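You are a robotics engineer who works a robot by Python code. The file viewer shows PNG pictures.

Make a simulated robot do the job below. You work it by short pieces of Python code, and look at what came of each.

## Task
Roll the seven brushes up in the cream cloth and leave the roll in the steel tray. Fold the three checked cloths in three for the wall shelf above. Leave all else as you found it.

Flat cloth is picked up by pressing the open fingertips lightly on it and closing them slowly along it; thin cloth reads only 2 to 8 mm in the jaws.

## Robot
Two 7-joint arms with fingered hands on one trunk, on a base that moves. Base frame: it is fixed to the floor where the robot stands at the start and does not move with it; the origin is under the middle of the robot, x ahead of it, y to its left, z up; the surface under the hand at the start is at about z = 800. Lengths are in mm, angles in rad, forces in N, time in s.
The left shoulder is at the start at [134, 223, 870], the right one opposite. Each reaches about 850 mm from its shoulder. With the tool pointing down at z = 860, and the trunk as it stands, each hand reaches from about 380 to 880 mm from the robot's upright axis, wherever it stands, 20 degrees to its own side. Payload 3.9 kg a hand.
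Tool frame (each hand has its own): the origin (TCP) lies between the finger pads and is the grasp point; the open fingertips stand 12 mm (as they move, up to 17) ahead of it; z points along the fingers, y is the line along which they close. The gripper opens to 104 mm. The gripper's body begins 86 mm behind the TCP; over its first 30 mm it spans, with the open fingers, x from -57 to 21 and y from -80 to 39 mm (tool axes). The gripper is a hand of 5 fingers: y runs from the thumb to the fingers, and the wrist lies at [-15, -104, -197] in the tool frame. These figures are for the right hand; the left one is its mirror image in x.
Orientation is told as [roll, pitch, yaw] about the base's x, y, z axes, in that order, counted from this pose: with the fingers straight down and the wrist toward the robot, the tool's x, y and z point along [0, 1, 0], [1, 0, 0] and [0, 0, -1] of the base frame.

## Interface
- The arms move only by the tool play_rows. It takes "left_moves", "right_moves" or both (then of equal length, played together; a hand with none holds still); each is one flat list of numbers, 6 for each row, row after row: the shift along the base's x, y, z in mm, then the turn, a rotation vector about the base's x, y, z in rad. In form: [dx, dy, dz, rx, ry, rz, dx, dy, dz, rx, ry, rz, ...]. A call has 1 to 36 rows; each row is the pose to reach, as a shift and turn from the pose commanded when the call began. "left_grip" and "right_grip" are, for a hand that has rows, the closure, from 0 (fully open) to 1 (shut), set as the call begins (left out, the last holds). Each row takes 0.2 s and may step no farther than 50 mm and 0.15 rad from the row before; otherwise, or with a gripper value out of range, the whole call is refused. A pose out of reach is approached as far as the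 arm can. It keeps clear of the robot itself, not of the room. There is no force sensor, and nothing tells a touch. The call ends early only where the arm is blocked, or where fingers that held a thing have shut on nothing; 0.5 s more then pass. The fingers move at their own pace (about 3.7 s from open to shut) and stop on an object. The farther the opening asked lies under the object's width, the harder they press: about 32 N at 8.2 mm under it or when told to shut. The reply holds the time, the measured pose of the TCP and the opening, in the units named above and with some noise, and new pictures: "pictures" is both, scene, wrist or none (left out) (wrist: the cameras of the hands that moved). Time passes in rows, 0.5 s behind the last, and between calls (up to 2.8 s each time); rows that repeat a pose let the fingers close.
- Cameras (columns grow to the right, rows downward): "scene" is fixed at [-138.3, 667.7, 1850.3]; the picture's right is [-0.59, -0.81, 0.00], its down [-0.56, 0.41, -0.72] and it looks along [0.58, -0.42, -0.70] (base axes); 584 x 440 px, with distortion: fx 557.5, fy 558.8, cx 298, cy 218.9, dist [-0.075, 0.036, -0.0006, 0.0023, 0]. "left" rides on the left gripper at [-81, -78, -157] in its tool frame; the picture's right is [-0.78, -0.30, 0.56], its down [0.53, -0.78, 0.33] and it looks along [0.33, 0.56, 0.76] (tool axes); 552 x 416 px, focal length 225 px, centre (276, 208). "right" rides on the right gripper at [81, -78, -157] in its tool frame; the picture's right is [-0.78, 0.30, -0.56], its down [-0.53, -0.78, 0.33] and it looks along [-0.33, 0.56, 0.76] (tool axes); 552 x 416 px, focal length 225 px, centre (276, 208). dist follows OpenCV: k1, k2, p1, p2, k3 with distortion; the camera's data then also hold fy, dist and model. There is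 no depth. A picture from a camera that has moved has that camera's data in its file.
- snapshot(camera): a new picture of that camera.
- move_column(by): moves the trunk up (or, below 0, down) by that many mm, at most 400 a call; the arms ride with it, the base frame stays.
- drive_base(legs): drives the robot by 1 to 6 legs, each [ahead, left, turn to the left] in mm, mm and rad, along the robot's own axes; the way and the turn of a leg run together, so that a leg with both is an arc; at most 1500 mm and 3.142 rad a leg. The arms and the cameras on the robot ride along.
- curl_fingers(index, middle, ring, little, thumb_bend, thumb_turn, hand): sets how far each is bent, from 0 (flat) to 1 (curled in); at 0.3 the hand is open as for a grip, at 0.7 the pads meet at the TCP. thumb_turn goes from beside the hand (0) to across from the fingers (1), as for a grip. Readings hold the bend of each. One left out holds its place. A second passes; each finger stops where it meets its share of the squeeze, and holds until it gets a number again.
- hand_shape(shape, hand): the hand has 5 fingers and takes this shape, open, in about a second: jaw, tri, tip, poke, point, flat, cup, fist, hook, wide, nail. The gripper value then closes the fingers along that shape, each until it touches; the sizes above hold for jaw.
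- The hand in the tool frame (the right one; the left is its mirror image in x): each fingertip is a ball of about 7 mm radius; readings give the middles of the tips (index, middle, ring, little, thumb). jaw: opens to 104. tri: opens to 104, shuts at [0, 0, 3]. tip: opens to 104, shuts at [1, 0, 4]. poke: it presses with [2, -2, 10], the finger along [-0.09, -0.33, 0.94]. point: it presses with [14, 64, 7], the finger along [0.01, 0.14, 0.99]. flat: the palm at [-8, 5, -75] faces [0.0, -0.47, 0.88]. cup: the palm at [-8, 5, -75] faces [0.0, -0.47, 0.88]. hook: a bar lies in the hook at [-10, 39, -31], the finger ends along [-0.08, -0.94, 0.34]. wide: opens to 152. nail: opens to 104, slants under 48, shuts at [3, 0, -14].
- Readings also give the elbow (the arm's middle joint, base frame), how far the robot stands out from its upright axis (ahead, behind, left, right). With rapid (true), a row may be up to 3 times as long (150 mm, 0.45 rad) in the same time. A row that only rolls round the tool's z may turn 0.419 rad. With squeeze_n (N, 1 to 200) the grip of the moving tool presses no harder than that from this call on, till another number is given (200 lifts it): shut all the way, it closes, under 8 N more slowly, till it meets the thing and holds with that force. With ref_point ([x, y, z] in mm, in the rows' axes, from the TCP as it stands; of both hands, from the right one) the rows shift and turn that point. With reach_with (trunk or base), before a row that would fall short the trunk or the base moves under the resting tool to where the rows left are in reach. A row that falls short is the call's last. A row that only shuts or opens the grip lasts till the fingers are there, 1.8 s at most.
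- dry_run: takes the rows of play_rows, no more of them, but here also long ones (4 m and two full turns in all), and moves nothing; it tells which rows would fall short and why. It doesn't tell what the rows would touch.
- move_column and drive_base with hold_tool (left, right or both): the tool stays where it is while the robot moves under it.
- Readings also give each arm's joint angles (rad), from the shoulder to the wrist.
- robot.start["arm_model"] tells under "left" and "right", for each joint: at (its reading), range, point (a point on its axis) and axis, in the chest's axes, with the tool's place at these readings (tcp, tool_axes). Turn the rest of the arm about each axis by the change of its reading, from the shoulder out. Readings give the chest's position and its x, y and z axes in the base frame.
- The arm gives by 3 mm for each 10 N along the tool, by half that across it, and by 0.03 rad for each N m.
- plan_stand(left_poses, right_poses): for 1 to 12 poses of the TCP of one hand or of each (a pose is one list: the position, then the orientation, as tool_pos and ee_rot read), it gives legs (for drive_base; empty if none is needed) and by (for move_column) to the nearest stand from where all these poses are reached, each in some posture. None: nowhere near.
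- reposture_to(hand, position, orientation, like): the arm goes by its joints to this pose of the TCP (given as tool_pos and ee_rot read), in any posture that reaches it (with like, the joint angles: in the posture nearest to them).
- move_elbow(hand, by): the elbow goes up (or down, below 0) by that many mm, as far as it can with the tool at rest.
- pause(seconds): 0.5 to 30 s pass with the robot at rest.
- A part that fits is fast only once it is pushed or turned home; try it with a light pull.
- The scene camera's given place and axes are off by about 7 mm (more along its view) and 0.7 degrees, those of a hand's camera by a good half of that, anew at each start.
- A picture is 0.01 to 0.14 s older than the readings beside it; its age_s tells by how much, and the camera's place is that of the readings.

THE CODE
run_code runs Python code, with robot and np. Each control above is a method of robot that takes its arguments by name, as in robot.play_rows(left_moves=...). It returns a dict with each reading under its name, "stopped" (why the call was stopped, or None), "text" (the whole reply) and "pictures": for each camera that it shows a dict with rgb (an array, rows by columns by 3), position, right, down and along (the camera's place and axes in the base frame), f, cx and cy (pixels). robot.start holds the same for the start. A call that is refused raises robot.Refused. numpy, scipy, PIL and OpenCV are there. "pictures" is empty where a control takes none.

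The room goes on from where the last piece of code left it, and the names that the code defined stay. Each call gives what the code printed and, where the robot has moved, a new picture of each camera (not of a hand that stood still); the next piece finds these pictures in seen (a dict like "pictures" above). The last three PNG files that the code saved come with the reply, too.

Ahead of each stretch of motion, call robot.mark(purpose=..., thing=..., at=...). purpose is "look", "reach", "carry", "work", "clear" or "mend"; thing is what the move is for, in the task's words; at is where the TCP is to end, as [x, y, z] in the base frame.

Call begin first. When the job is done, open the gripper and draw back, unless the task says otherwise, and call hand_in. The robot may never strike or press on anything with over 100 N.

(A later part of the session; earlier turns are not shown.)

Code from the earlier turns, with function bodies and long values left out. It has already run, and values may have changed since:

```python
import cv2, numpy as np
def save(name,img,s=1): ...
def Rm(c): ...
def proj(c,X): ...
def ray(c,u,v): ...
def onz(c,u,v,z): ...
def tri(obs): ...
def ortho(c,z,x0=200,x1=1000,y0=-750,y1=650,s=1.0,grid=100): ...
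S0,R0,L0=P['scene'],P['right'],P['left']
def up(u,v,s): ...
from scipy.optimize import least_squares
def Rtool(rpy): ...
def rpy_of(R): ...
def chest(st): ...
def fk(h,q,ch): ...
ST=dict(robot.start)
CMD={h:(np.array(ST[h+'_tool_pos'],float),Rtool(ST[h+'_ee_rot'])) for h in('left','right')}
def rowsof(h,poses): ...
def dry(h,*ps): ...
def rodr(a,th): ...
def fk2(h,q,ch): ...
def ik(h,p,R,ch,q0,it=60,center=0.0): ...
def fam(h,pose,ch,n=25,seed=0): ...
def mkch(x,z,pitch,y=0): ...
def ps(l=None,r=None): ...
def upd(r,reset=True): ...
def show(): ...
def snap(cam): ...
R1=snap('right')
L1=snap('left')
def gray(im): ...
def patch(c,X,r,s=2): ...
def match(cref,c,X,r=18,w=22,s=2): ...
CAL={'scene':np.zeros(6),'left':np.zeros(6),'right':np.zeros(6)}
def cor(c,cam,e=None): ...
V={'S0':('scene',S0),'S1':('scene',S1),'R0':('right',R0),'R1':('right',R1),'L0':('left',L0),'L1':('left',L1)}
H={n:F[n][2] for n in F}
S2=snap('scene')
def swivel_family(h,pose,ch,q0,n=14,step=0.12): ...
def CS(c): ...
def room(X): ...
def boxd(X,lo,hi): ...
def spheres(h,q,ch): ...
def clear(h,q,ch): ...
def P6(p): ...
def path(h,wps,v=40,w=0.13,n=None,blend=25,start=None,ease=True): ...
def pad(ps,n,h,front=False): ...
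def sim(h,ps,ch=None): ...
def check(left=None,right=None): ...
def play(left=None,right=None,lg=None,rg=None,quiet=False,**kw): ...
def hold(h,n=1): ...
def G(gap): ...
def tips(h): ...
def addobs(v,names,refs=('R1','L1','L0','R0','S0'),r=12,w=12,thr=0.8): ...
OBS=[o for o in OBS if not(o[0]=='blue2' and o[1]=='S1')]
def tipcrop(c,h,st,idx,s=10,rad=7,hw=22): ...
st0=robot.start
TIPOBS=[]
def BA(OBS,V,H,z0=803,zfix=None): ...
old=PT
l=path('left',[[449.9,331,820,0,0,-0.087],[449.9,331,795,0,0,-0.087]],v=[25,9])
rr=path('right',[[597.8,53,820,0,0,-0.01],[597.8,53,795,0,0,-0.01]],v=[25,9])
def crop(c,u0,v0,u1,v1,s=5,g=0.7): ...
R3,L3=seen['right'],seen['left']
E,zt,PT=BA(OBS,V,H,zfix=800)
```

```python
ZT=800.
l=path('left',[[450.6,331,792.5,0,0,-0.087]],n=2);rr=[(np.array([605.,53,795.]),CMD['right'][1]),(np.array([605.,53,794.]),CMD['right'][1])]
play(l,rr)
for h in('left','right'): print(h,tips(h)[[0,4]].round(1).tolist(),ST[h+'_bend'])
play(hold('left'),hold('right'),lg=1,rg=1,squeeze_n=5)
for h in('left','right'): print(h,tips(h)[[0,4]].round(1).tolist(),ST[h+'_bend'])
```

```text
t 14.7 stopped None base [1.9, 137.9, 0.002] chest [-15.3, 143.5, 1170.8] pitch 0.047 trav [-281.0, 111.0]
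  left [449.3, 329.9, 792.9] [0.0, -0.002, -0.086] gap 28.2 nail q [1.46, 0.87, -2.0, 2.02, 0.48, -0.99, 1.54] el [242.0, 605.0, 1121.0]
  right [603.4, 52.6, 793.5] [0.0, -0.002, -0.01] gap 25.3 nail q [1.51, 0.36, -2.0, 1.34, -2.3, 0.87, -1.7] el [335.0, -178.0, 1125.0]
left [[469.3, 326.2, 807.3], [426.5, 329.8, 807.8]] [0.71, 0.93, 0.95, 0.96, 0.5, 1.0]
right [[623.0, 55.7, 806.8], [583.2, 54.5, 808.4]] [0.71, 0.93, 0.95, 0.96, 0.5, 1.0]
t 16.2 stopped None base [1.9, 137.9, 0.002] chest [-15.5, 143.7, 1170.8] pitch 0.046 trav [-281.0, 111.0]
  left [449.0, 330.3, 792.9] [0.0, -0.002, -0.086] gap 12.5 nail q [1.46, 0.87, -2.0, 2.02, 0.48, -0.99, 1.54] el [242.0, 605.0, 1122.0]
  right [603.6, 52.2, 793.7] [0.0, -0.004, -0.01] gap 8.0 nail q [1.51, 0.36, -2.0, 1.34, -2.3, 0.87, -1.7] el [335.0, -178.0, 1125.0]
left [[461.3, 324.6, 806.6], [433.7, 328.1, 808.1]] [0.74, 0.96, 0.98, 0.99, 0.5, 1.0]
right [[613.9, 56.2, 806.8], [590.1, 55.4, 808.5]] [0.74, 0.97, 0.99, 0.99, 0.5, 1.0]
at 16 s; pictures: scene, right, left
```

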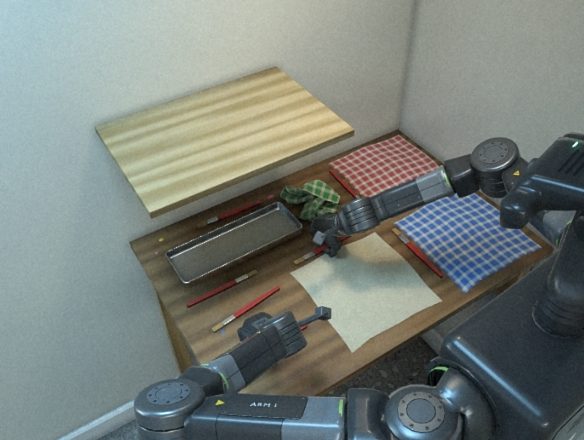

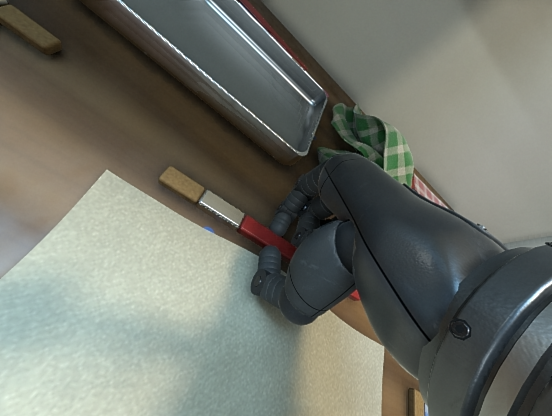

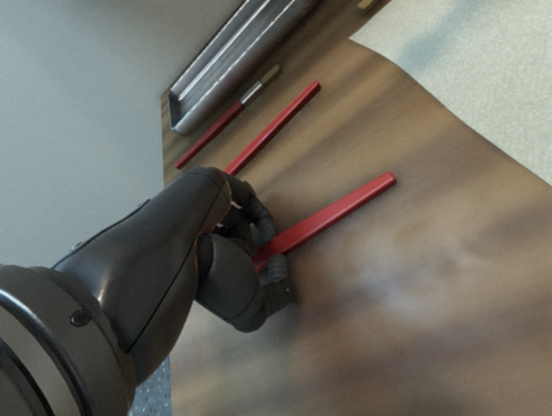

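```python
def rel(h,dz,n=None,d=(0,0),v=8):
    p,R=CMD[h];n=n or int(np.ceil(np.linalg.norm([d[0],d[1],dz])/v));return [(p+np.array([d[0],d[1],dz])*(i+1)/n,R) for i in range(n)]
robot.mark(purpose='carry',thing='brushes',at=[605,53,826])
play(rel('left',32),rel('right',32))
```

```text
t 17.5 stopped None base [1.9, 137.9, 0.002] chest [-15.1, 143.6, 1170.8] pitch 0.047 trav [-281.0, 111.0]
  left [448.9, 329.9, 824.6] [0.0, 0.0, -0.086] gap 11.2 nail q [1.52, 0.9, -1.97, 2.08, 0.56, -1.03, 1.49] el [238.0, 611.0, 1137.0]
  right [603.4, 51.8, 825.5] [0.0, -0.004, -0.01] gap 7.4 nail q [1.57, 0.39, -1.98, 1.4, -2.25, 0.91, -1.73] el [334.0, -186.0, 1144.0]
at 18 s; pictures: scene, right, left
```

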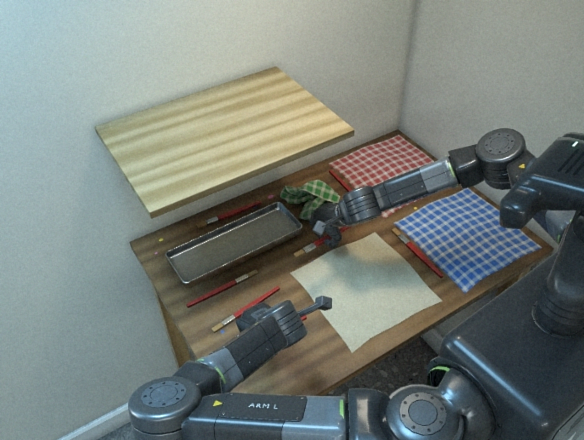

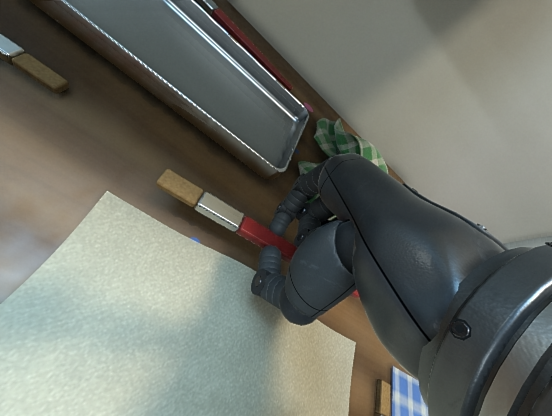

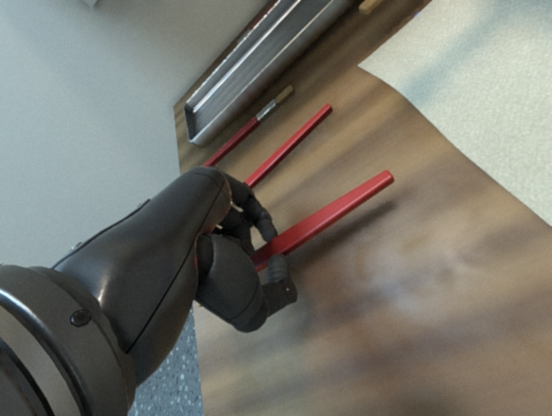

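```python
def top(cam,z,x0,x1,y0,y1,s=3,grid=20,c=None): return ortho(cor(c or seen[cam],cam),z,x0,x1,y0,y1,s,grid)
save('r.png',top('right',839,560,640,-20,170,5,10));save('l.png',top('left',839,410,490,210,400,5,10));save('s.png',top('scene',802,280,620,-160,240,3,20))
```

```text
at 18 s; pictures: r.png, l.png, s.png
```

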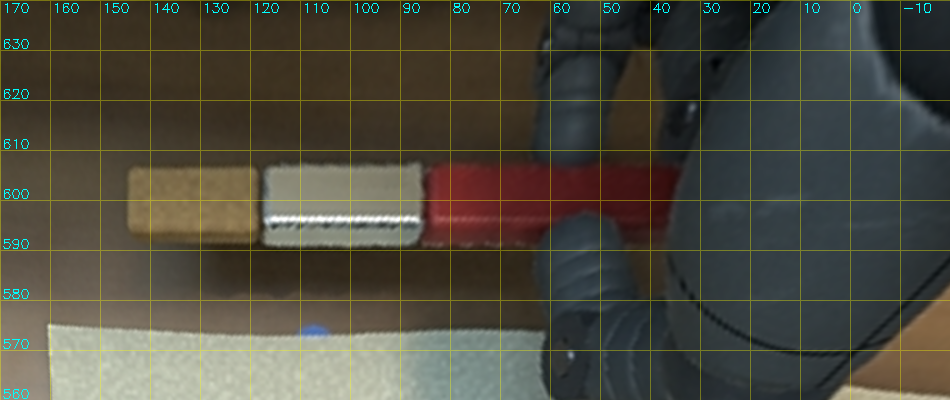

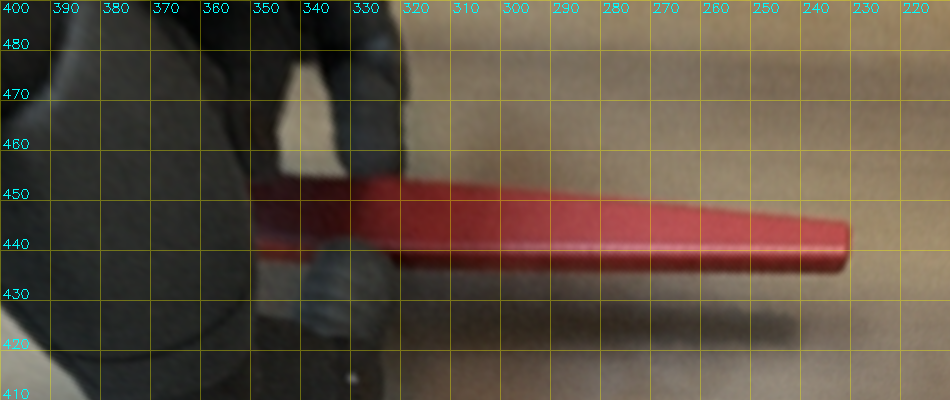

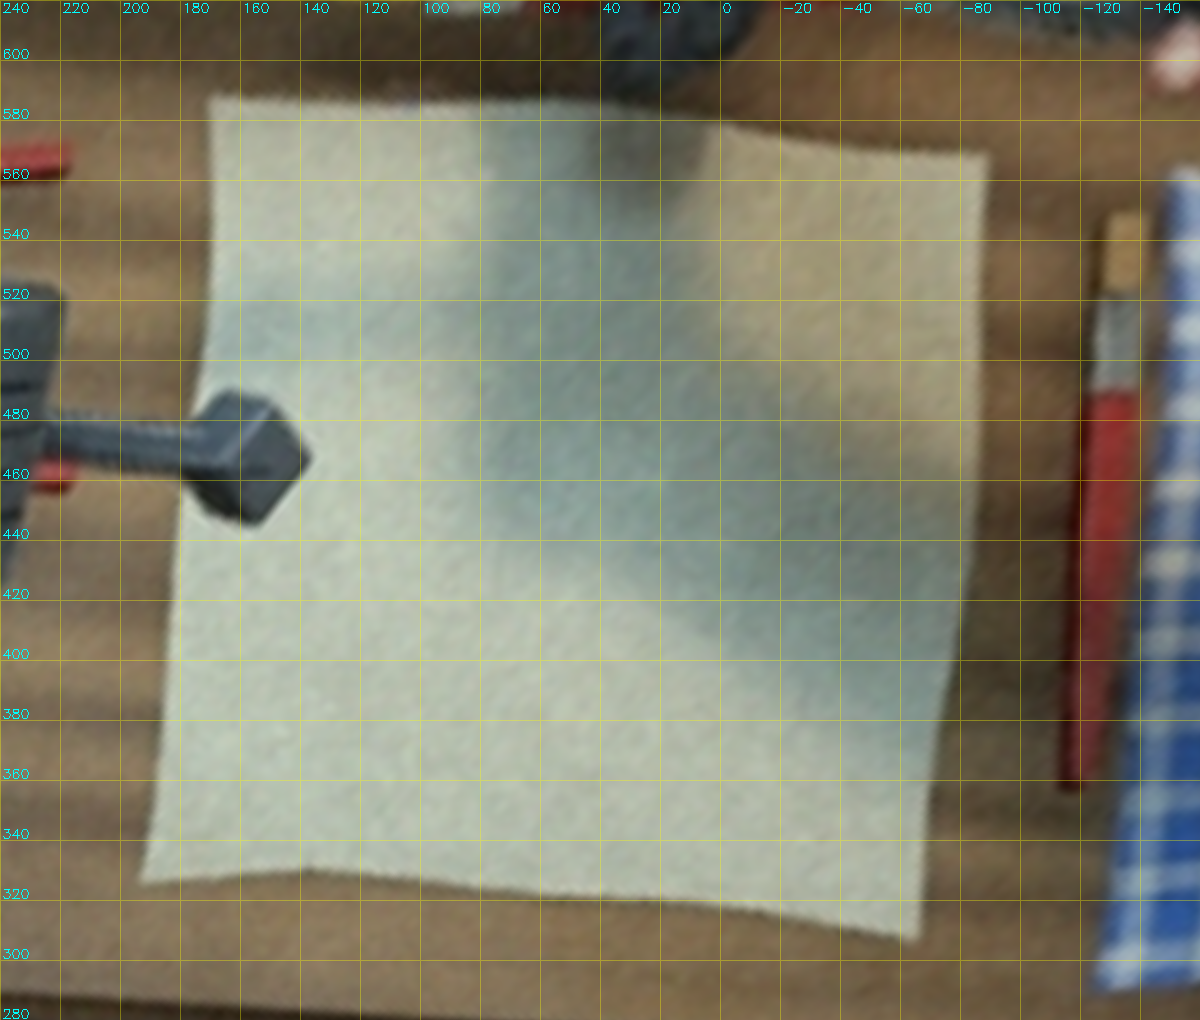

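```python
robot.mark(purpose='carry',thing='brushes',at=[445.3,51,799.5])
rr=path('right',[[560,52,838,0,0,-0.04],[470,51,835,0,0,-0.08],[445.3,51,818,0,0,-0.08],[445.3,51,799.5,0,0,-0.08]],v=[35,35,25,10])
if check(None,rr):
    play(None,rr)
    robot.mark(purpose='clear',thing='brushes',at=[445,51,870])
    play(None,hold('right'),rg=G(19))
    play(None,path('right',[[445,48,870,0,0,-0.08]],v=25))
ch=chest(ST);q0=np.array(ST['right_joint angles'])
for pose,qg in (([455,-125,870,0,0,1.49],[0.62,0.7,-0.42,1.49,1.45,-1.6,-1.21]),([455,-125,870,0,0,1.49],[0.56,0.56,-0.2,1.49,1.3,-1.75,-1.25]),([455,-125,870,0,0,1.49],[1.9,0.8,-2.5,1.49,2.7,-0.75,-1.7])):
    q1,e,J=ik('right',np.array(pose[:3],float),Rtool(pose[3:]),ch,qg);print(pose,q1.round(2),e)
    for a in np.linspace(0,1,9):
        q=q0*(1-a)+q1*a;p,R,J,A=fk2('right',q,ch);print('   ',p.round(),'wr',J[5].round(),'el',J[3].round(),clear('right',q,ch))
```

```text
right 9 {'clear': (35, 'table', 'knuck'), 'err': np.float64(0.3), 'margin': np.float64(0.31), 'q': [1.53, 0.52, -2.05, 1.99, -2.55, 1.26, -1.25], 'el': [317.0, -226.0, 1131.0]}
['every row is in reach']
t 19.7 stopped None base [1.9, 137.9, 0.002] chest [-15.5, 143.5, 1171.0] pitch 0.046 trav [-281.0, 111.0]
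  left [449.0, 329.8, 824.4] [0.0, 0.0, -0.086] gap 11.2 nail q [1.52, 0.89, -1.97, 2.08, 0.57, -1.03, 1.49] el [238.0, 611.0, 1137.0]
  right [444.2, 50.1, 798.8] [-0.002, 0.002, -0.079] gap 7.4 nail q [1.52, 0.52, -2.06, 1.98, -2.56, 1.26, -1.24] el [315.0, -227.0, 1129.0]
t 21.2 stopped None base [1.9, 137.9, 0.002] chest [-15.6, 143.5, 1171.0] pitch 0.046 trav [-281.0, 111.0]
  left [448.9, 329.8, 824.4] [0.0, 0.0, -0.086] gap 11.5 nail q [1.52, 0.89, -1.97, 2.08, 0.57, -1.03, 1.49] el [238.0, 611.0, 1137.0]
  right [444.2, 50.0, 799.2] [-0.002, 0.002, -0.079] gap 19.2 nail q [1.52, 0.52, -2.06, 1.98, -2.56, 1.26, -1.24] el [315.0, -227.0, 1129.0]
t 22.5 stopped None base [1.9, 137.9, 0.002] chest [-15.5, 143.4, 1170.0] pitch 0.047 trav [-281.0, 111.0]
  left [449.0, 329.9, 824.4] [0.0, 0.0, -0.086] gap 11.5 nail q [1.52, 0.9, -1.97, 2.08, 0.57, -1.03, 1.48] el [238.0, 611.0, 1136.0]
  right [443.3, 47.0, 869.4] [-0.002, 0.002, -0.079] gap 19.2 nail q [1.68, 0.57, -2.0, 2.1, -2.4, 1.31, -1.3] el [310.0, -241.0, 1175.0]
[455, -125, 870, 0, 0, 1.49] [ 0.66  0.76 -0.36  1.58  1.48 -1.64 -1.07] 0.04148356551567585
    [443.  47. 867.] wr [ 338.   40. 1064.] el [ 311. -241. 1176.] (102, 'table', 'knuck')
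    [370. 157. 884.] wr [ 358.   45. 1078.] el [ 307. -246. 1143.] (86, 'table', 'knuck')
    [363. 241. 995.] wr [ 381.   39. 1090.] el [ 299. -252. 1112.] (97, 'side', 'elbow')
    [ 447.  238. 1125.] wr [ 405.   20. 1100.] el [ 287. -259. 1082.] (48, 'shelf', 'cam')
    [ 575.  141. 1179.] wr [ 429.  -11. 1104.] el [ 272. -266. 1055.] (23, 'shelf', 'knuck')
    [ 664.    4. 1119.] wr [ 449.  -54. 1103.] el [ 253. -274. 1030.] (-1, 'shelf', 'palm')
    [661. -98. 992.] wr [ 463. -106. 1096.] el [ 232. -282. 1009.] (64, 'side', 'elbow')
    [ 574. -130.  890.] wr [ 467. -166. 1083.] el [ 207. -290.  990.] (54, 'side', 'elbow')
    [ 455. -125.  870.] wr [ 461. -230. 1067.] el [ 181. -299.  976.] (44, 'side', 'elbow')
[455, -125, 870, 0, 0, 1.49] [ 0.6   0.6  -0.16  1.58  1.32 -1.81 -1.1 ] 0.03900764436566296
    [443.  47. 867.] wr [ 338.   40. 1064.] el [ 311. -241. 1176.] (102, 'table', 'knuck')
    [370. 173. 894.] wr [ 356.   53. 1083.] el [ 310. -241. 1141.] (96, 'table', 'knuck')
    [ 361.  261. 1022.] wr [ 378.   53. 1102.] el [ 305. -241. 1108.] (108, 'side', 'elbow')
    [ 444.  251. 1168.] wr [ 403.   37. 1117.] el [ 295. -243. 1075.] (54, 'shelf', 'cam')
    [ 575.  141. 1228.] wr [ 428.    7. 1126.] el [ 282. -245. 1044.] (12, 'shelf', 'knuck')
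    [ 669.   -4. 1160.] wr [ 450.  -37. 1126.] el [ 264. -249. 1015.] (-32, 'shelf', 'knuck')
    [ 667. -103. 1018.] wr [ 466.  -93. 1116.] el [ 242. -252.  988.] (58, 'shelf', 'palm')
    [ 578. -129.  902.] wr [ 471. -159. 1096.] el [ 216. -257.  964.] (88, 'side', 'elbow')
    [ 455. -125.  870.] wr [ 461. -230. 1067.] el [ 186. -262.  944.] (81, 'side', 'elbow')
[455, -125, 870, 0, 0, 1.49] [ 2.04  0.89 -2.55  1.58  2.72 -0.77 -1.59] 0.037016516471085975
    [443.  47. 867.] wr [ 338.   40. 1064.] el [ 311. -241. 1176.] (102, 'table', 'knuck')
    [350.  61. 840.] wr [ 362.   16. 1059.] el [ 303. -252. 1186.] (53, 'table', 'knuck')
    [317. 113. 881.] wr [ 385.  -11. 1055.] el [ 295. -264. 1196.] (58, 'table', 'knuck')
    [380. 150. 941.] wr [ 406.  -42. 1053.] el [ 286. -275. 1205.] (74, 'side', 'elbow')
    [496. 119. 969.] wr [ 424.  -75. 1053.] el [ 276. -286. 1214.] (62, 'side', 'elbow')
    [585.  18. 946.] wr [ 439. -112. 1055.] el [ 265. -296. 1221.] (51, 'side', 'elbow')
    [589. -94. 892.] wr [ 450. -150. 1058.] el [ 254. -307. 1228.] (40, 'side', 'elbow')
    [ 523. -147.  853.] wr [ 458. -190. 1062.] el [ 242. -316. 1233.] (30, 'side', 'elbow')
    [ 455. -125.  870.] wr [ 461. -230. 1067.] el [ 230. -326. 1238.] (20, 'side', 'elbow')
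at 22 s; pictures: scene, right
```

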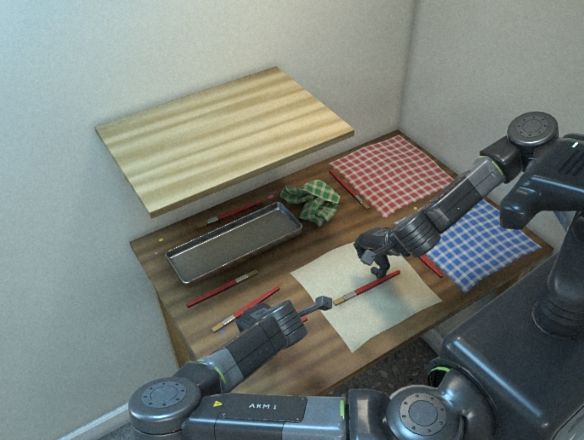

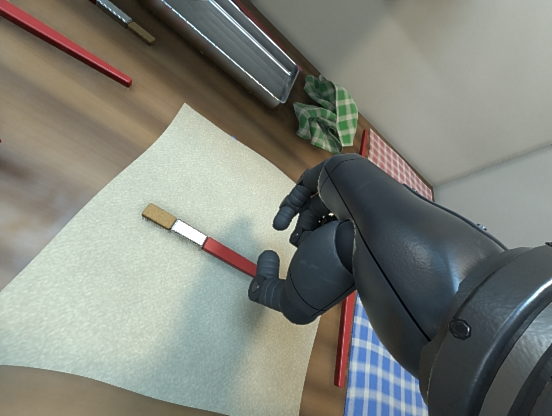

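```python
def flipcheck(h,pose,q1,ch=None):
    ch=ch or chest(ST);q0=np.array(ST[h+'_joint angles']);p0=np.array(ST[h+'_tool_pos']);p1=np.array(pose[:3],float);w=(1e9,);dev=0;zmin=1e9
    for a in np.linspace(0,1,17):
        q=q0*(1-a)+q1*a;p,R,J,A=fk2(h,q,ch);c=clear(h,q,ch)
        t=np.clip((p-p0)@(p1-p0)/((p1-p0)@(p1-p0)),0,1);dev=max(dev,np.linalg.norm(p-p0-t*(p1-p0)));zmin=min(zmin,p[2])
        if c[0]<w[0]:w=c
    return w,round(dev),round(zmin)
for pose in ([455,-125,880,0,0,1.49],[470,-100,890,0,0,1.3],[455,-125,880,0.0,0.0,1.2]):
    print(pose)
    for q,el in swivel_family('right',pose,ch,[2.04,0.89,-2.55,1.58,2.72,-0.77,-1.59],n=4,step=0.12): print('  ',q.round(2),el.round(),flipcheck('right',pose,q))
print(dry('left',[455,-125,795,0,0,-1.65]))
print(sim('left',path('left',[[430,50,860,0,0,-0.1],[455,-125,860,0,0,-1.65],[455,-125,795,0,0,-1.65]])))
```

```text
[455, -125, 880, 0, 0, 1.49]
   [ 2.07  0.88 -2.57  1.59  2.73 -0.78 -1.58] [ 227. -325. 1245.] ((20, 'side', 'elbow'), 162, 841)
   [ 2.07  0.88 -2.57  1.59  2.73 -0.78 -1.58] [ 227. -325. 1245.] ((20, 'side', 'elbow'), 162, 841)
   [ 2.07  0.88 -2.57  1.59  2.73 -0.78 -1.58] [ 227. -325. 1245.] ((20, 'side', 'elbow'), 162, 841)
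   [ 2.07  0.88 -2.57  1.59  2.73 -0.78 -1.58] [ 227. -325. 1245.] ((20, 'side', 'elbow'), 162, 841)
   [ 2.07  0.89 -2.56  1.59  2.72 -0.78 -1.57] [ 227. -326. 1243.] ((19, 'side', 'elbow'), 162, 841)
   [ 2.    0.95 -2.42  1.59  2.58 -0.82 -1.47] [ 220. -337. 1225.] ((8, 'side', 'elbow'), 175, 843)
   [ 1.91  1.   -2.27  1.59  2.45 -0.86 -1.39] [ 213. -346. 1207.] ((-1, 'side', 'elbow'), 187, 845)
   [ 1.8   1.03 -2.11  1.59  2.34 -0.91 -1.32] [ 207. -352. 1188.] ((-8, 'side', 'elbow'), 198, 847)
   [ 1.69  1.06 -1.95  1.59  2.25 -0.96 -1.27] [ 202. -357. 1169.] ((-12, 'side', 'elbow'), 209, 848)
[470, -100, 890, 0, 0, 1.3]
   [ 2.11  0.85 -2.57  1.66  2.69 -0.62 -1.34] [ 231. -319. 1255.] ((27, 'side', 'elbow'), 155, 841)
   [ 2.11  0.85 -2.57  1.66  2.69 -0.62 -1.34] [ 231. -319. 1255.] ((27, 'side', 'elbow'), 155, 841)
   [ 2.11  0.85 -2.57  1.66  2.69 -0.62 -1.34] [ 231. -319. 1255.] ((27, 'side', 'elbow'), 155, 841)
   [ 2.11  0.85 -2.57  1.66  2.69 -0.62 -1.34] [ 231. -319. 1255.] ((27, 'side', 'elbow'), 155, 841)
   [ 2.11  0.85 -2.57  1.66  2.69 -0.62 -1.34] [ 231. -319. 1255.] ((27, 'side', 'elbow'), 155, 841)
   [ 2.04  0.91 -2.45  1.66  2.54 -0.65 -1.23] [ 225. -330. 1238.] ((16, 'side', 'elbow'), 161, 843)
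   [ 1.96  0.96 -2.31  1.66  2.4  -0.7  -1.14] [ 219. -339. 1219.] ((6, 'side', 'elbow'), 172, 845)
   [ 1.86  1.   -2.16  1.66  2.28 -0.75 -1.06] [ 213. -346. 1200.] ((-2, 'side', 'elbow'), 184, 848)
   [ 1.75  1.03 -2.    1.66  2.18 -0.81 -1.  ] [ 209. -352. 1181.] ((-7, 'side', 'elbow'), 195, 849)
[455, -125, 880, 0.0, 0.0, 1.2]
   [ 2.11  0.97 -2.57  1.72  2.54 -0.57 -1.21] [ 205. -344. 1242.] ((1, 'side', 'elbow'), 149, 842)
   [ 2.11  0.97 -2.57  1.72  2.54 -0.57 -1.21] [ 205. -344. 1242.] ((1, 'side', 'elbow'), 149, 842)
   [ 2.11  0.97 -2.57  1.72  2.54 -0.57 -1.21] [ 205. -344. 1242.] ((1, 'side', 'elbow'), 149, 842)
   [ 2.11  0.97 -2.57  1.72  2.54 -0.57 -1.21] [ 205. -344. 1242.] ((1, 'side', 'elbow'), 149, 842)
   [ 2.11  0.97 -2.57  1.72  2.54 -0.57 -1.21] [ 205. -344. 1242.] ((1, 'side', 'elbow'), 149, 842)
   [ 2.04  1.02 -2.44  1.72  2.4  -0.61 -1.1 ] [ 198. -353. 1225.] ((-9, 'side', 'elbow'), 155, 844)
   [ 1.95  1.07 -2.3   1.72  2.28 -0.67 -1.02] [ 191. -360. 1207.] ((-17, 'side', 'elbow'), 166, 846)
   [ 1.83  1.11 -2.14  1.72  2.17 -0.72 -0.95] [ 185. -366. 1189.] ((-22, 'side', 'elbow'), 177, 848)
   [ 1.71  1.14 -1.97  1.72  2.08 -0.77 -0.9 ] [ 180. -369. 1171.] ((-26, 'side', 'elbow'), 187, 849)
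left hand would fall short: row 1 (row 1: the arm would meet the other arm; short by 147.0 mm and 0.489 rad; the last pose is in reach with the trunk moved by -100.0 mm; with reach_with the robot looks for a place from which the rows are in reach)
left fingertips at the last pose, as now bent (base frame): [[450.0, -138.0, 809.0], [462.0, -125.0, 852.0], [479.0, -123.0, 859.0], [491.0, -123.0, 864.0], [453.0, -111.0, 810.0]]
{'clear': (22, 'table', 'knuck'), 'err': np.float64(50.6), 'margin': np.float64(0.0), 'q': [1.26, -0.4, -1.59, 0.47, 1.81, -0.9, -0.93], 'el': [298.0, 221.0, 1061.0]}
at 22 s; pictures: scene
```

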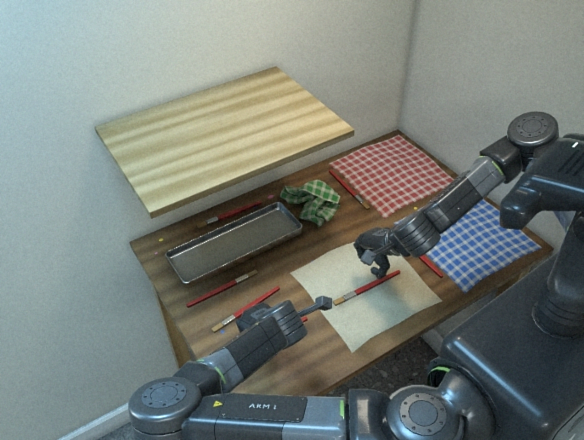

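```python
for pose in ([490,0,890,0,0,1.2],[500,-30,890,0,0,1.49],[490,20,885,0,0,1.49]):
    print(pose)
    for q,el in swivel_family('right',pose,ch,[1.5,0.7,-1.8,1.58,1.9,-0.9,-1.0],n=7,step=0.14): print('  ',q.round(2),el.round(),clear('right',q,ch),flipcheck('right',pose,q))
```

```text
[490, 0, 890, 0, 0, 1.2]
   [ 2.09  0.58 -2.57  1.69  2.78 -0.37 -1.13] [ 282. -250. 1277.] (98, 'side', 'elbow') ((51, 'table', 'knuck'), 195, 840)
   [ 2.09  0.58 -2.57  1.69  2.78 -0.37 -1.13] [ 282. -250. 1277.] (98, 'side', 'elbow') ((51, 'table', 'knuck'), 195, 840)
   [ 2.07  0.61 -2.52  1.69  2.66 -0.39 -1.03] [ 280. -258. 1269.] (90, 'side', 'elbow') ((52, 'table', 'knuck'), 191, 840)
   [ 2.01  0.67 -2.42  1.69  2.46 -0.43 -0.88] [ 276. -271. 1254.] (77, 'side', 'elbow') ((53, 'table', 'knuck'), 185, 842)
   [ 1.94  0.72 -2.3   1.69  2.28 -0.49 -0.74] [ 272. -284. 1234.] (64, 'side', 'elbow') ((55, 'table', 'knuck'), 184, 844)
   [ 1.85  0.77 -2.16  1.69  2.11 -0.56 -0.64] [ 268. -296. 1212.] (52, 'side', 'elbow') ((52, 'side', 'elbow'), 188, 846)
   [ 1.74  0.82 -1.99  1.69  1.97 -0.65 -0.56] [ 263. -305. 1186.] (42, 'side', 'elbow') ((42, 'side', 'elbow'), 198, 849)
   [ 1.61  0.84 -1.81  1.69  1.85 -0.74 -0.51] [ 258. -311. 1159.] (36, 'side', 'elbow') ((36, 'side', 'elbow'), 213, 851)
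   [ 1.47  0.86 -1.61  1.69  1.74 -0.84 -0.48] [ 253. -314. 1131.] (33, 'side', 'elbow') ((33, 'side', 'elbow'), 229, 852)
   [ 1.33  0.85 -1.42  1.69  1.65 -0.94 -0.46] [ 248. -313. 1103.] (34, 'side', 'elbow') ((34, 'side', 'elbow'), 248, 853)
   [ 1.19  0.83 -1.22  1.69  1.56 -1.04 -0.46] [ 243. -308. 1074.] (39, 'side', 'elbow') ((39, 'side', 'elbow'), 268, 854)
   [ 1.06  0.78 -1.02  1.69  1.48 -1.15 -0.46] [ 238. -298. 1044.] (48, 'side', 'elbow') ((44, 'shelf', 'knuck'), 291, 856)
   [ 0.94  0.72 -0.83  1.69  1.38 -1.27 -0.48] [ 234. -283. 1014.] (63, 'side', 'elbow') ((26, 'shelf', 'knuck'), 317, 858)
   [ 0.83  0.63 -0.65  1.69  1.29 -1.4  -0.51] [ 230. -262.  984.] (84, 'side', 'elbow') ((7, 'shelf', 'knuck'), 345, 860)
   [ 0.75  0.52 -0.48  1.69  1.18 -1.53 -0.56] [ 226. -234.  956.] (85, 'table', 'elbow') ((-15, 'shelf', 'knuck'), 376, 862)
[500, -30, 890, 0, 0, 1.49]
   [ 2.01  0.61 -2.5   1.49  2.86 -0.7  -1.5 ] [ 286. -257. 1255.] (91, 'side', 'elbow') ((50, 'table', 'knuck'), 171, 839)
   [ 2.01  0.61 -2.5   1.49  2.86 -0.7  -1.5 ] [ 286. -257. 1255.] (91, 'side', 'elbow') ((50, 'table', 'knuck'), 171, 839)
   [ 2.01  0.61 -2.5   1.49  2.86 -0.7  -1.5 ] [ 286. -257. 1255.] (91, 'side', 'elbow') ((50, 'table', 'knuck'), 171, 839)
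   [ 1.95  0.67 -2.38  1.49  2.7  -0.73 -1.38] [ 281. -271. 1238.] (78, 'side', 'elbow') ((52, 'table', 'knuck'), 176, 842)
   [ 1.87  0.72 -2.23  1.49  2.52 -0.78 -1.27] [ 276. -284. 1217.] (64, 'side', 'elbow') ((55, 'table', 'knuck'), 189, 844)
   [ 1.77  0.77 -2.07  1.49  2.36 -0.84 -1.17] [ 272. -294. 1194.] (53, 'side', 'elbow') ((53, 'side', 'elbow'), 204, 847)
   [ 1.66  0.8  -1.89  1.49  2.22 -0.91 -1.09] [ 267. -302. 1169.] (46, 'side', 'elbow') ((46, 'side', 'elbow'), 219, 849)
   [ 1.54  0.82 -1.7   1.49  2.09 -0.98 -1.03] [ 262. -306. 1144.] (42, 'side', 'elbow') ((42, 'side', 'elbow'), 235, 850)
   [ 1.41  0.83 -1.51  1.49  1.97 -1.07 -0.98] [ 258. -306. 1118.] (41, 'side', 'elbow') ((41, 'side', 'elbow'), 252, 852)
   [ 1.29  0.81 -1.31  1.49  1.86 -1.16 -0.95] [ 254. -303. 1092.] (44, 'side', 'elbow') ((44, 'side', 'elbow'), 270, 853)
   [ 1.16  0.78 -1.11  1.49  1.74 -1.26 -0.92] [ 251. -296. 1064.] (50, 'side', 'elbow') ((31, 'shelf', 'palm'), 292, 855)
   [ 1.05  0.73 -0.92  1.49  1.63 -1.36 -0.91] [ 248. -285. 1037.] (62, 'side', 'elbow') ((16, 'shelf', 'palm'), 317, 857)
   [ 0.94  0.65 -0.73  1.49  1.52 -1.48 -0.91] [ 245. -268. 1009.] (79, 'side', 'elbow') ((-1, 'shelf', 'palm'), 344, 860)
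   [ 0.86  0.56 -0.55  1.49  1.39 -1.6  -0.92] [ 244. -245.  983.] (101, 'side', 'elbow') ((-22, 'shelf', 'knuck'), 374, 862)
   [ 0.8   0.46 -0.38  1.49  1.26 -1.72 -0.95] [ 243. -217.  961.] (87, 'table', 'elbow') ((-51, 'shelf', 'knuck'), 406, 865)
[490, 20, 885, 0, 0, 1.49]
   [ 2.    0.53 -2.48  1.55  2.86 -0.6  -1.42] [ 299. -233. 1259.] (72, 'shelf', 'wrist') ((50, 'table', 'knuck'), 192, 839)
   [ 2.    0.53 -2.48  1.55  2.86 -0.6  -1.42] [ 299. -233. 1259.] (72, 'shelf', 'wrist') ((50, 'table', 'knuck'), 192, 839)
   [ 2.    0.53 -2.48  1.55  2.85 -0.6  -1.41] [ 299. -233. 1258.] (72, 'shelf', 'wrist') ((50, 'table', 'knuck'), 192, 840)
   [ 1.94  0.59 -2.36  1.55  2.66 -0.63 -1.27] [ 296. -249. 1240.] (72, 'shelf', 'wrist') ((52, 'table', 'knuck'), 191, 841)
   [ 1.86  0.64 -2.22  1.55  2.48 -0.68 -1.15] [ 292. -262. 1219.] (72, 'shelf', 'wrist') ((55, 'table', 'knuck'), 195, 844)
   [ 1.77  0.69 -2.07  1.55  2.31 -0.74 -1.04] [ 288. -274. 1196.] (72, 'shelf', 'wrist') ((58, 'table', 'knuck'), 205, 846)
   [ 1.66  0.73 -1.9   1.55  2.16 -0.82 -0.96] [ 283. -282. 1170.] (66, 'side', 'elbow') ((61, 'table', 'knuck'), 218, 849)
   [ 1.54  0.75 -1.72  1.55  2.02 -0.9  -0.9 ] [ 279. -287. 1143.] (61, 'side', 'elbow') ((61, 'side', 'elbow'), 233, 850)
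   [ 1.42  0.75 -1.53  1.55  1.9  -1.   -0.85] [ 274. -288. 1115.] (60, 'side', 'elbow') ((60, 'side', 'elbow'), 250, 851)
   [ 1.29  0.74 -1.34  1.55  1.79 -1.1  -0.82] [ 269. -285. 1087.] (62, 'side', 'elbow') ((56, 'shelf', 'palm'), 269, 853)
   [ 1.16  0.71 -1.15  1.55  1.68 -1.2  -0.8 ] [ 264. -278. 1058.] (69, 'side', 'elbow') ((44, 'shelf', 'palm'), 289, 855)
   [ 1.05  0.66 -0.96  1.55  1.57 -1.31 -0.79] [ 259. -266. 1028.] (72, 'shelf', 'wrist') ((31, 'shelf', 'palm'), 312, 857)
   [ 0.94  0.58 -0.77  1.55  1.45 -1.44 -0.8 ] [ 254. -248. 1000.] (72, 'shelf', 'wrist') ((11, 'shelf', 'knuck'), 338, 859)
   [ 0.85  0.49 -0.6   1.55  1.33 -1.56 -0.82] [ 250. -224.  973.] (72, 'shelf', 'wrist') ((-13, 'shelf', 'knuck'), 366, 861)
   [ 0.79  0.38 -0.43  1.55  1.2  -1.69 -0.86] [ 246. -194.  950.] (72, 'shelf', 'wrist') ((-29, 'shelf', 'knuck'), 397, 864)
at 22 s; pictures: none, as the robot has not moved
```

```python
robot.mark(purpose='reach',thing='brushes',at=[500,-30,890])
try:
    r=robot.reposture_to(hand='right',position=[500,-30,890],orientation=[0,0,1.49],like=[1.95,0.67,-2.38,1.49,2.7,-0.73,-1.38])
    keep=CMD['left'];upd(r);CMD['left']=keep;show()
except robot.Refused as e: print('refused',e)
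```

```text
t 29.1 stopped None base [1.9, 137.9, 0.002] chest [-15.1, 142.9, 1169.8] pitch 0.047 trav [-281.0, 111.0]
  left [449.6, 329.5, 824.8] [0.0, 0.0, -0.086] gap 11.5 nail q [1.54, 0.89, -1.99, 2.08, 0.57, -1.02, 1.5] el [239.0, 610.0, 1139.0]
  right [500.3, -30.5, 889.9] [-0.002, 0.004, 1.489] gap 19.2 nail q [1.72, 0.79, -1.98, 1.49, 2.28, -0.86, -1.13] el [269.0, -299.0, 1182.0]
at 29 s; pictures: scene, right
```

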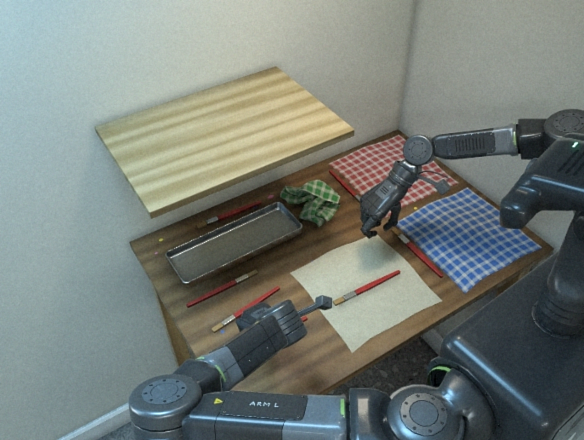

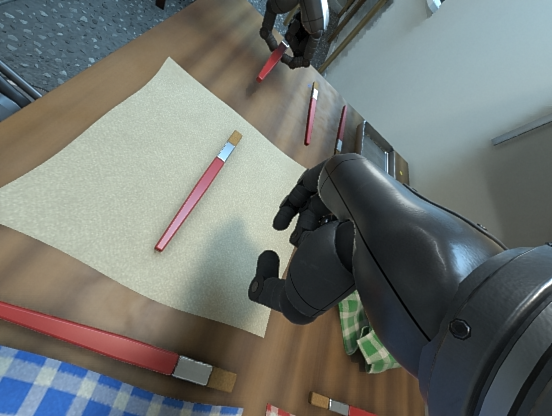

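```python
R4=seen['right'];V['R4']=('right',R4)
keep=dict(CMD);r=robot.move_elbow(hand='right',by=-200);upd(r,reset=False);show()
addobs('R4',['b2end','b3fer','blueFL','redNL'],refs=('R2','L2','R0','R1'),r=8)
E,zt,PT=BA(OBS,V,H,zfix=800);CAL.update(E)
save('r.png',top('right',807,340,700,-180,200,3,20,c=R4));save('r2.png',top('right',807,340,600,-180,-60,5,10,c=R0))
save('r3.png',top('right',807,400,600,-180,-60,6,10,c=R4))
```

```text
t 31.5 stopped None base [1.9, 137.9, 0.002] chest [-15.2, 142.9, 1169.8] pitch 0.047 trav [-281.0, 111.0]
  left [449.6, 329.4, 824.9] [0.0, 0.0, -0.086] gap 11.5 nail q [1.54, 0.89, -1.99, 2.08, 0.57, -1.02, 1.5] el [240.0, 610.0, 1139.0]
  right [500.1, -31.0, 890.3] [0.0, 0.0, 1.489] gap 19.2 nail q [0.87, 0.58, -0.57, 1.49, 1.41, -1.57, -0.92] el [242.0, -250.0, 986.0]
R4 b2end [-1.4 -1.6] 0.82
R4 b3fer [-0.2  0.3] 0.93
R4 blueFL [-0.1  1.6] 0.8
R4 redNL [-0.2  1.5] 0.78
zt 800.3 +- 0.6 hb 6.3 rms 0.18 {'scene': [0.0, 0.4, 6.0, 7.9, 4.3, -5.6], 'left': [-1.6, -0.8, 1.8, 0.9, 3.5, 8.2], 'right': [4.1, 4.3, 6.3, 1.5, -3.6, -6.4]}
at 32 s; pictures: scene, r.png, r2.png, r3.png
```

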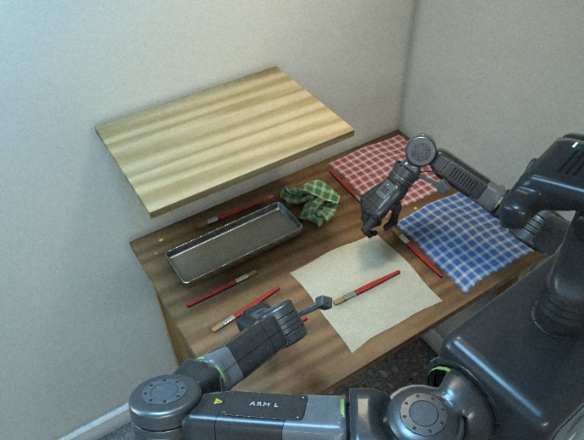

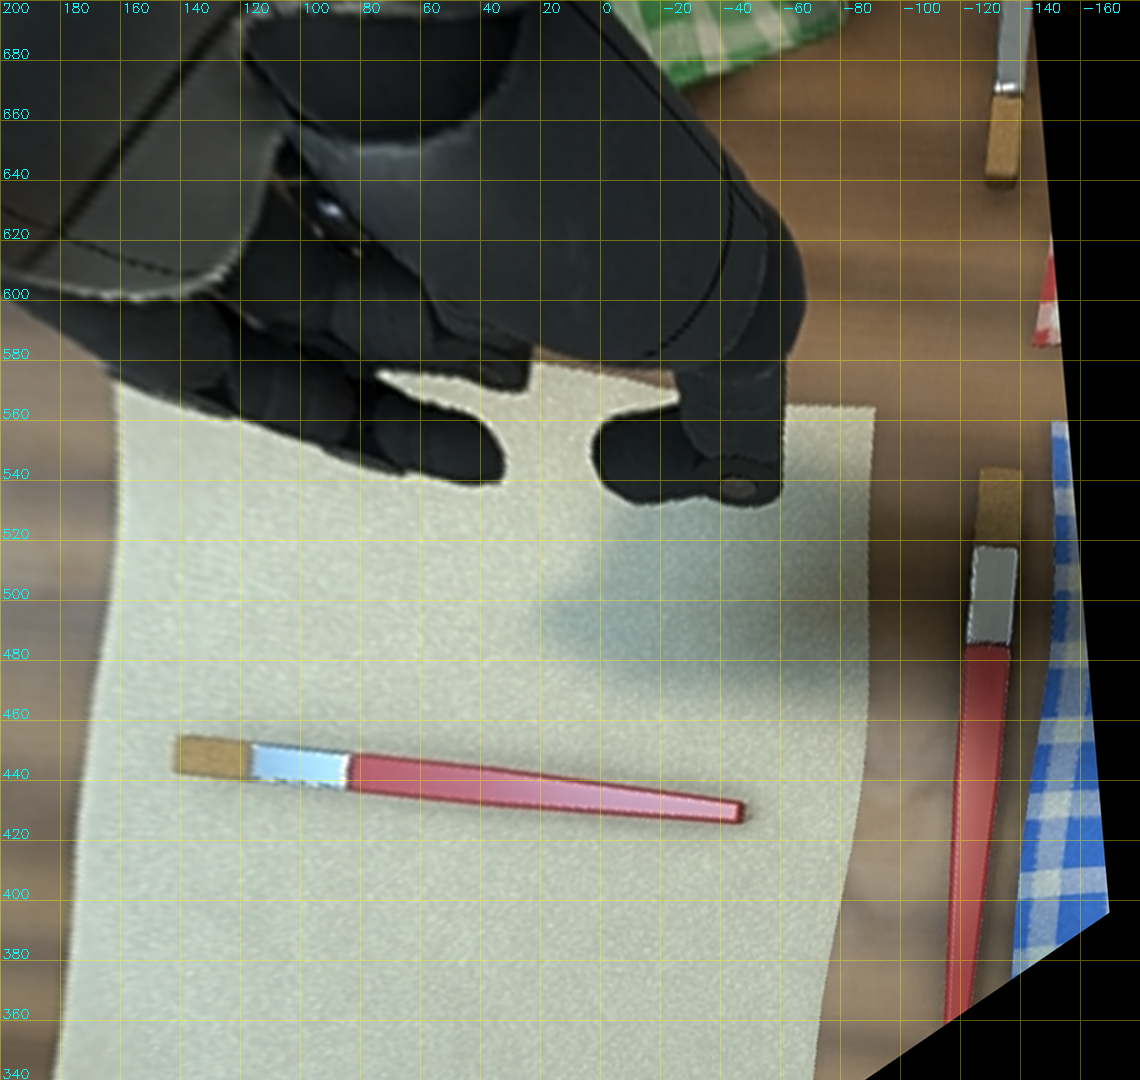

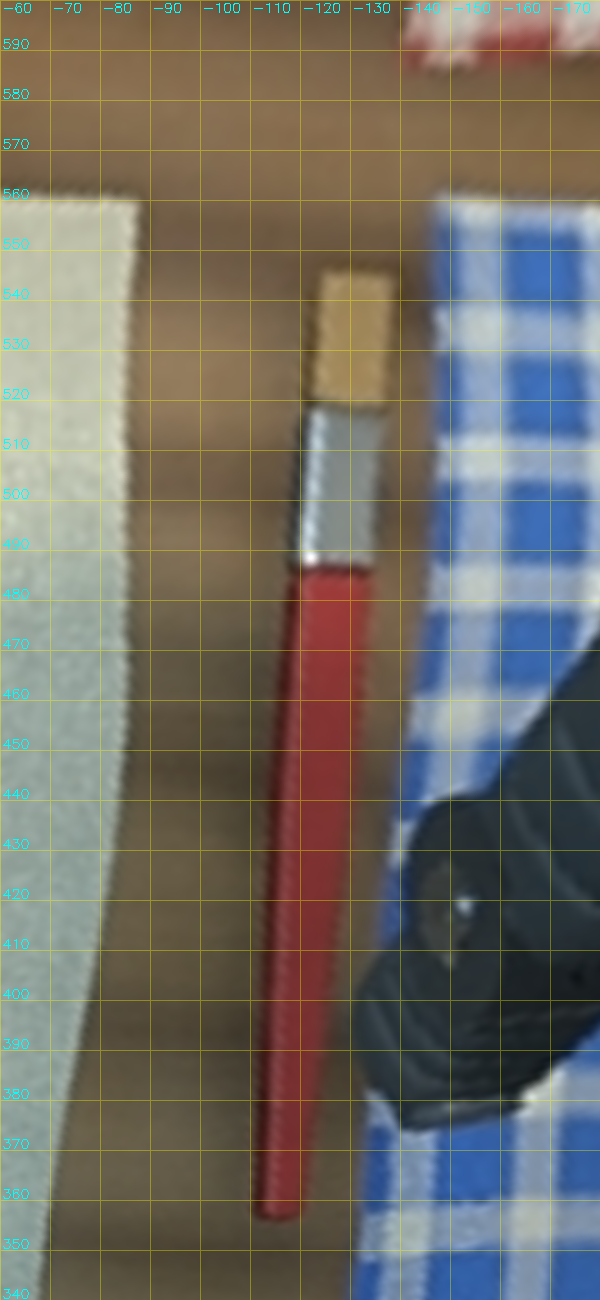

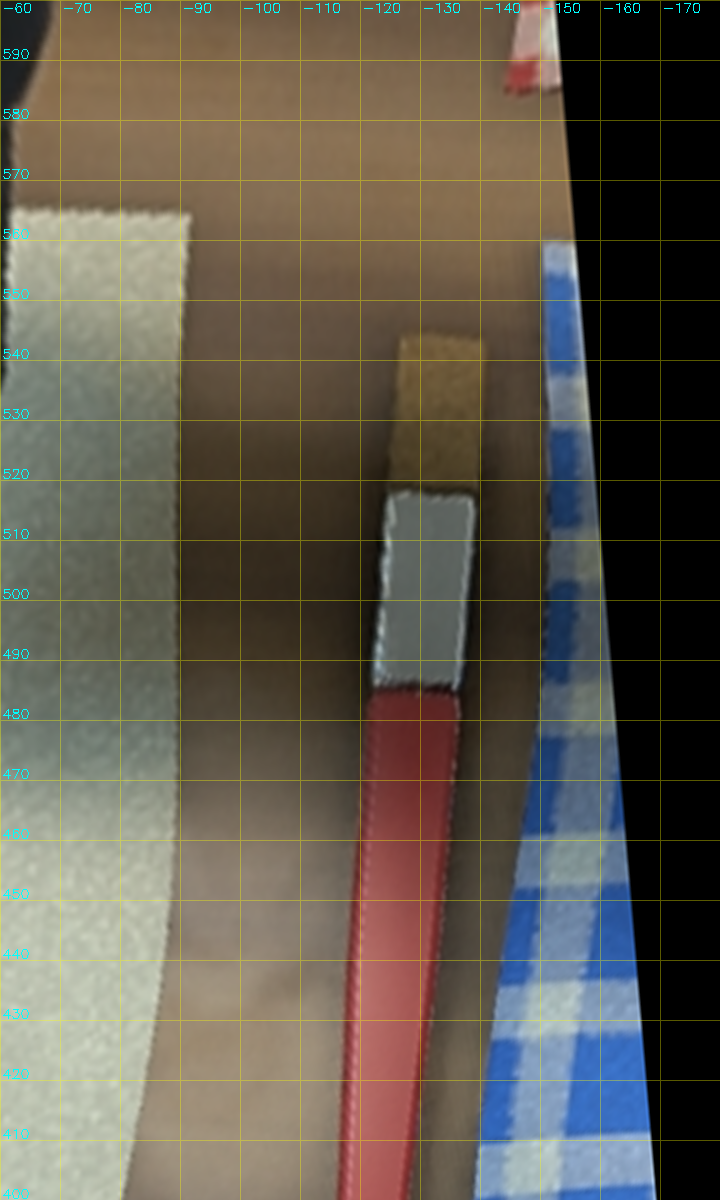

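```python
robot.mark(purpose='carry',thing='brushes',at=[424.3,53.5,804])
l=path('left',[[435,250,840,0,0,-0.1],[424.3,75,838,0,0,-0.118],[424.3,53.5,822,0,0,-0.118],[424.3,53.5,804,0,0,-0.118]],v=[35,35,20,9])
rr=path('right',[[459.5,-126,835,0,0,1.489],[459.5,-126,812,0,0,1.489],[459.5,-126,793.5,0,0,1.489]],v=[22,10,7],n=len(l))
if check(l,rr): play(l,rr,rg=G(24))
print(tips('right')[[0,4]].round(1),tips('left')[[0,4]].round(1))
```

```text
left 13 {'clear': (39, 'table', 'knuck'), 'err': np.float64(0.2), 'margin': np.float64(0.41), 'q': [1.4, 0.07, -1.88, 1.71, 0.65, -1.36, 1.75], 'el': [342.0, 370.0, 1090.0]}
right 13 {'clear': (29, 'table', 'knuck'), 'err': np.float64(0.3), 'margin': np.float64(0.43), 'q': [0.6, 0.75, -0.49, 1.46, 1.48, -1.47, -1.21], 'el': [171.0, -297.0, 965.0]}
['every row is in reach']
t 35.3 stopped None base [1.9, 137.9, 0.002] chest [-15.6, 140.8, 1170.1] pitch 0.047 trav [-281.0, 111.0]
  left [422.8, 52.2, 804.1] [0.0, 0.0, -0.119] gap 11.5 nail q [1.39, 0.07, -1.87, 1.71, 0.63, -1.37, 1.75] el [340.0, 371.0, 1084.0]
  right [459.1, -125.9, 793.6] [0.005, -0.005, 1.489] gap 23.7 nail q [0.6, 0.75, -0.49, 1.45, 1.48, -1.46, -1.22] el [170.0, -296.0, 965.0]
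[[ 457.3 -107.8  806.1]
 [ 455.7 -145.   808.9]] [[434.4  48.3 817.2]
 [408.1  52.1 818.9]]
at 35 s; pictures: scene, right, left
```

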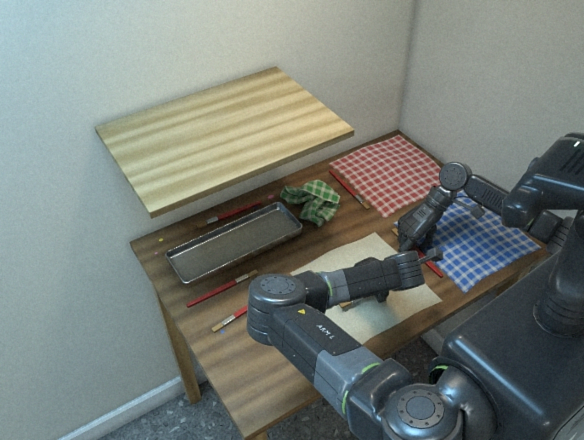

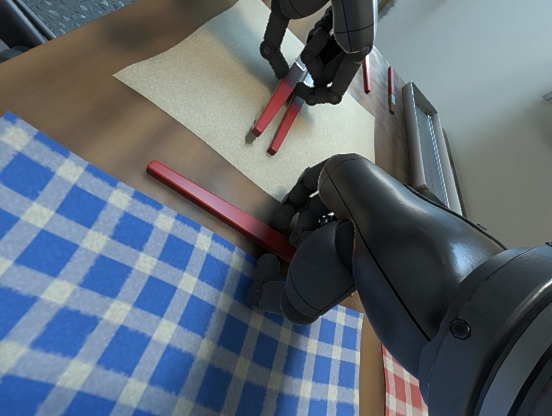

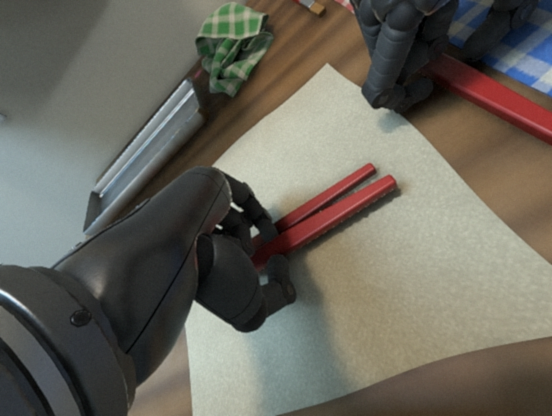

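```python
robot.mark(purpose='clear',thing='brushes',at=[424,53,804])
play(hold('left'),hold('right'),lg=G(22),rg=1,squeeze_n=5)
def redline(c,cam,x0,x1,y0,y1,z=803.7,s=3):
    im=ortho(cor(c,cam),z,x0,x1,y0,y1,s,0).astype(np.float32)
    m=(im[...,0]>1.75*im[...,1])&(im[...,0]>1.5*im[...,2])&(im[...,0]>25)&(im[...,1]<1.35*im[...,2]+3)
    n,lab,stt,cen=cv2.connectedComponentsWithStats(m.astype(np.uint8));k=1+stt[1:,4].argmax();ii,jj=np.nonzero(lab==k)
    X=np.stack([x1-ii/s,y1-jj/s],1);c0=X.mean(0);u=np.linalg.svd(X-c0,full_matrices=False)[2][0]
    if u[np.abs(u).argmax()]<0:u=-u
    t=(X-c0)@u
    return (c0+u*t.min()).round(1),(c0+u*t.max()).round(1),round(float(np.arctan2(u[1],u[0])),3)
for nm,c,cam in(('R1',R1,'right'),('L1',L1,'left'),('L0',L0,'left'),('S2',S2,'scene')):
    print(nm,'B2',redline(c,cam,535,580,200,360),'B3',redline(c,cam,620,665,280,440) if cam!='scene' else '','B4',redline(c,cam,828,875,70,230))
```

```text
t 36.9 stopped None base [1.9, 137.9, 0.002] chest [-15.5, 140.8, 1170.0] pitch 0.047 trav [-281.0, 111.0]
  left [422.9, 52.1, 804.1] [0.0, 0.0, -0.119] gap 21.4 nail q [1.39, 0.07, -1.87, 1.71, 0.63, -1.37, 1.75] el [340.0, 371.0, 1084.0]
  right [459.2, -125.4, 793.8] [0.007, -0.007, 1.489] gap 9.9 nail q [0.6, 0.75, -0.49, 1.45, 1.48, -1.46, -1.22] el [170.0, -296.0, 965.0]
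R1 B2 (array([565.3, 219. ]), array([556.8, 350.2]), 1.636) B3 (array([641.2, 294.1]), array([647.2, 423.8]), 1.524) B4 (array([839.6,  88.8]), array([854.7, 217.8]), 1.454)
L1 B2 (array([565.1, 217.5]), array([556.3, 346.7]), 1.639) B3 (array([641.3, 293. ]), array([646.7, 419.4]), 1.528) B4 (array([838.8,  87.7]), array([853.1, 217.6]), 1.461)
L0 B2 (array([565. , 219.2]), array([556.6, 346.7]), 1.637) B3 (array([641.6, 295.1]), array([647. , 420.1]), 1.528) B4 (array([839.8,  87.9]), array([855.1, 216.1]), 1.452)
S2 B2 (array([565.4, 218.7]), array([556.4, 346.4]), 1.642) B3  B4 (array([839.2,  87.1]), array([853.3, 216.5]), 1.462)
at 37 s; pictures: scene, right, left
```

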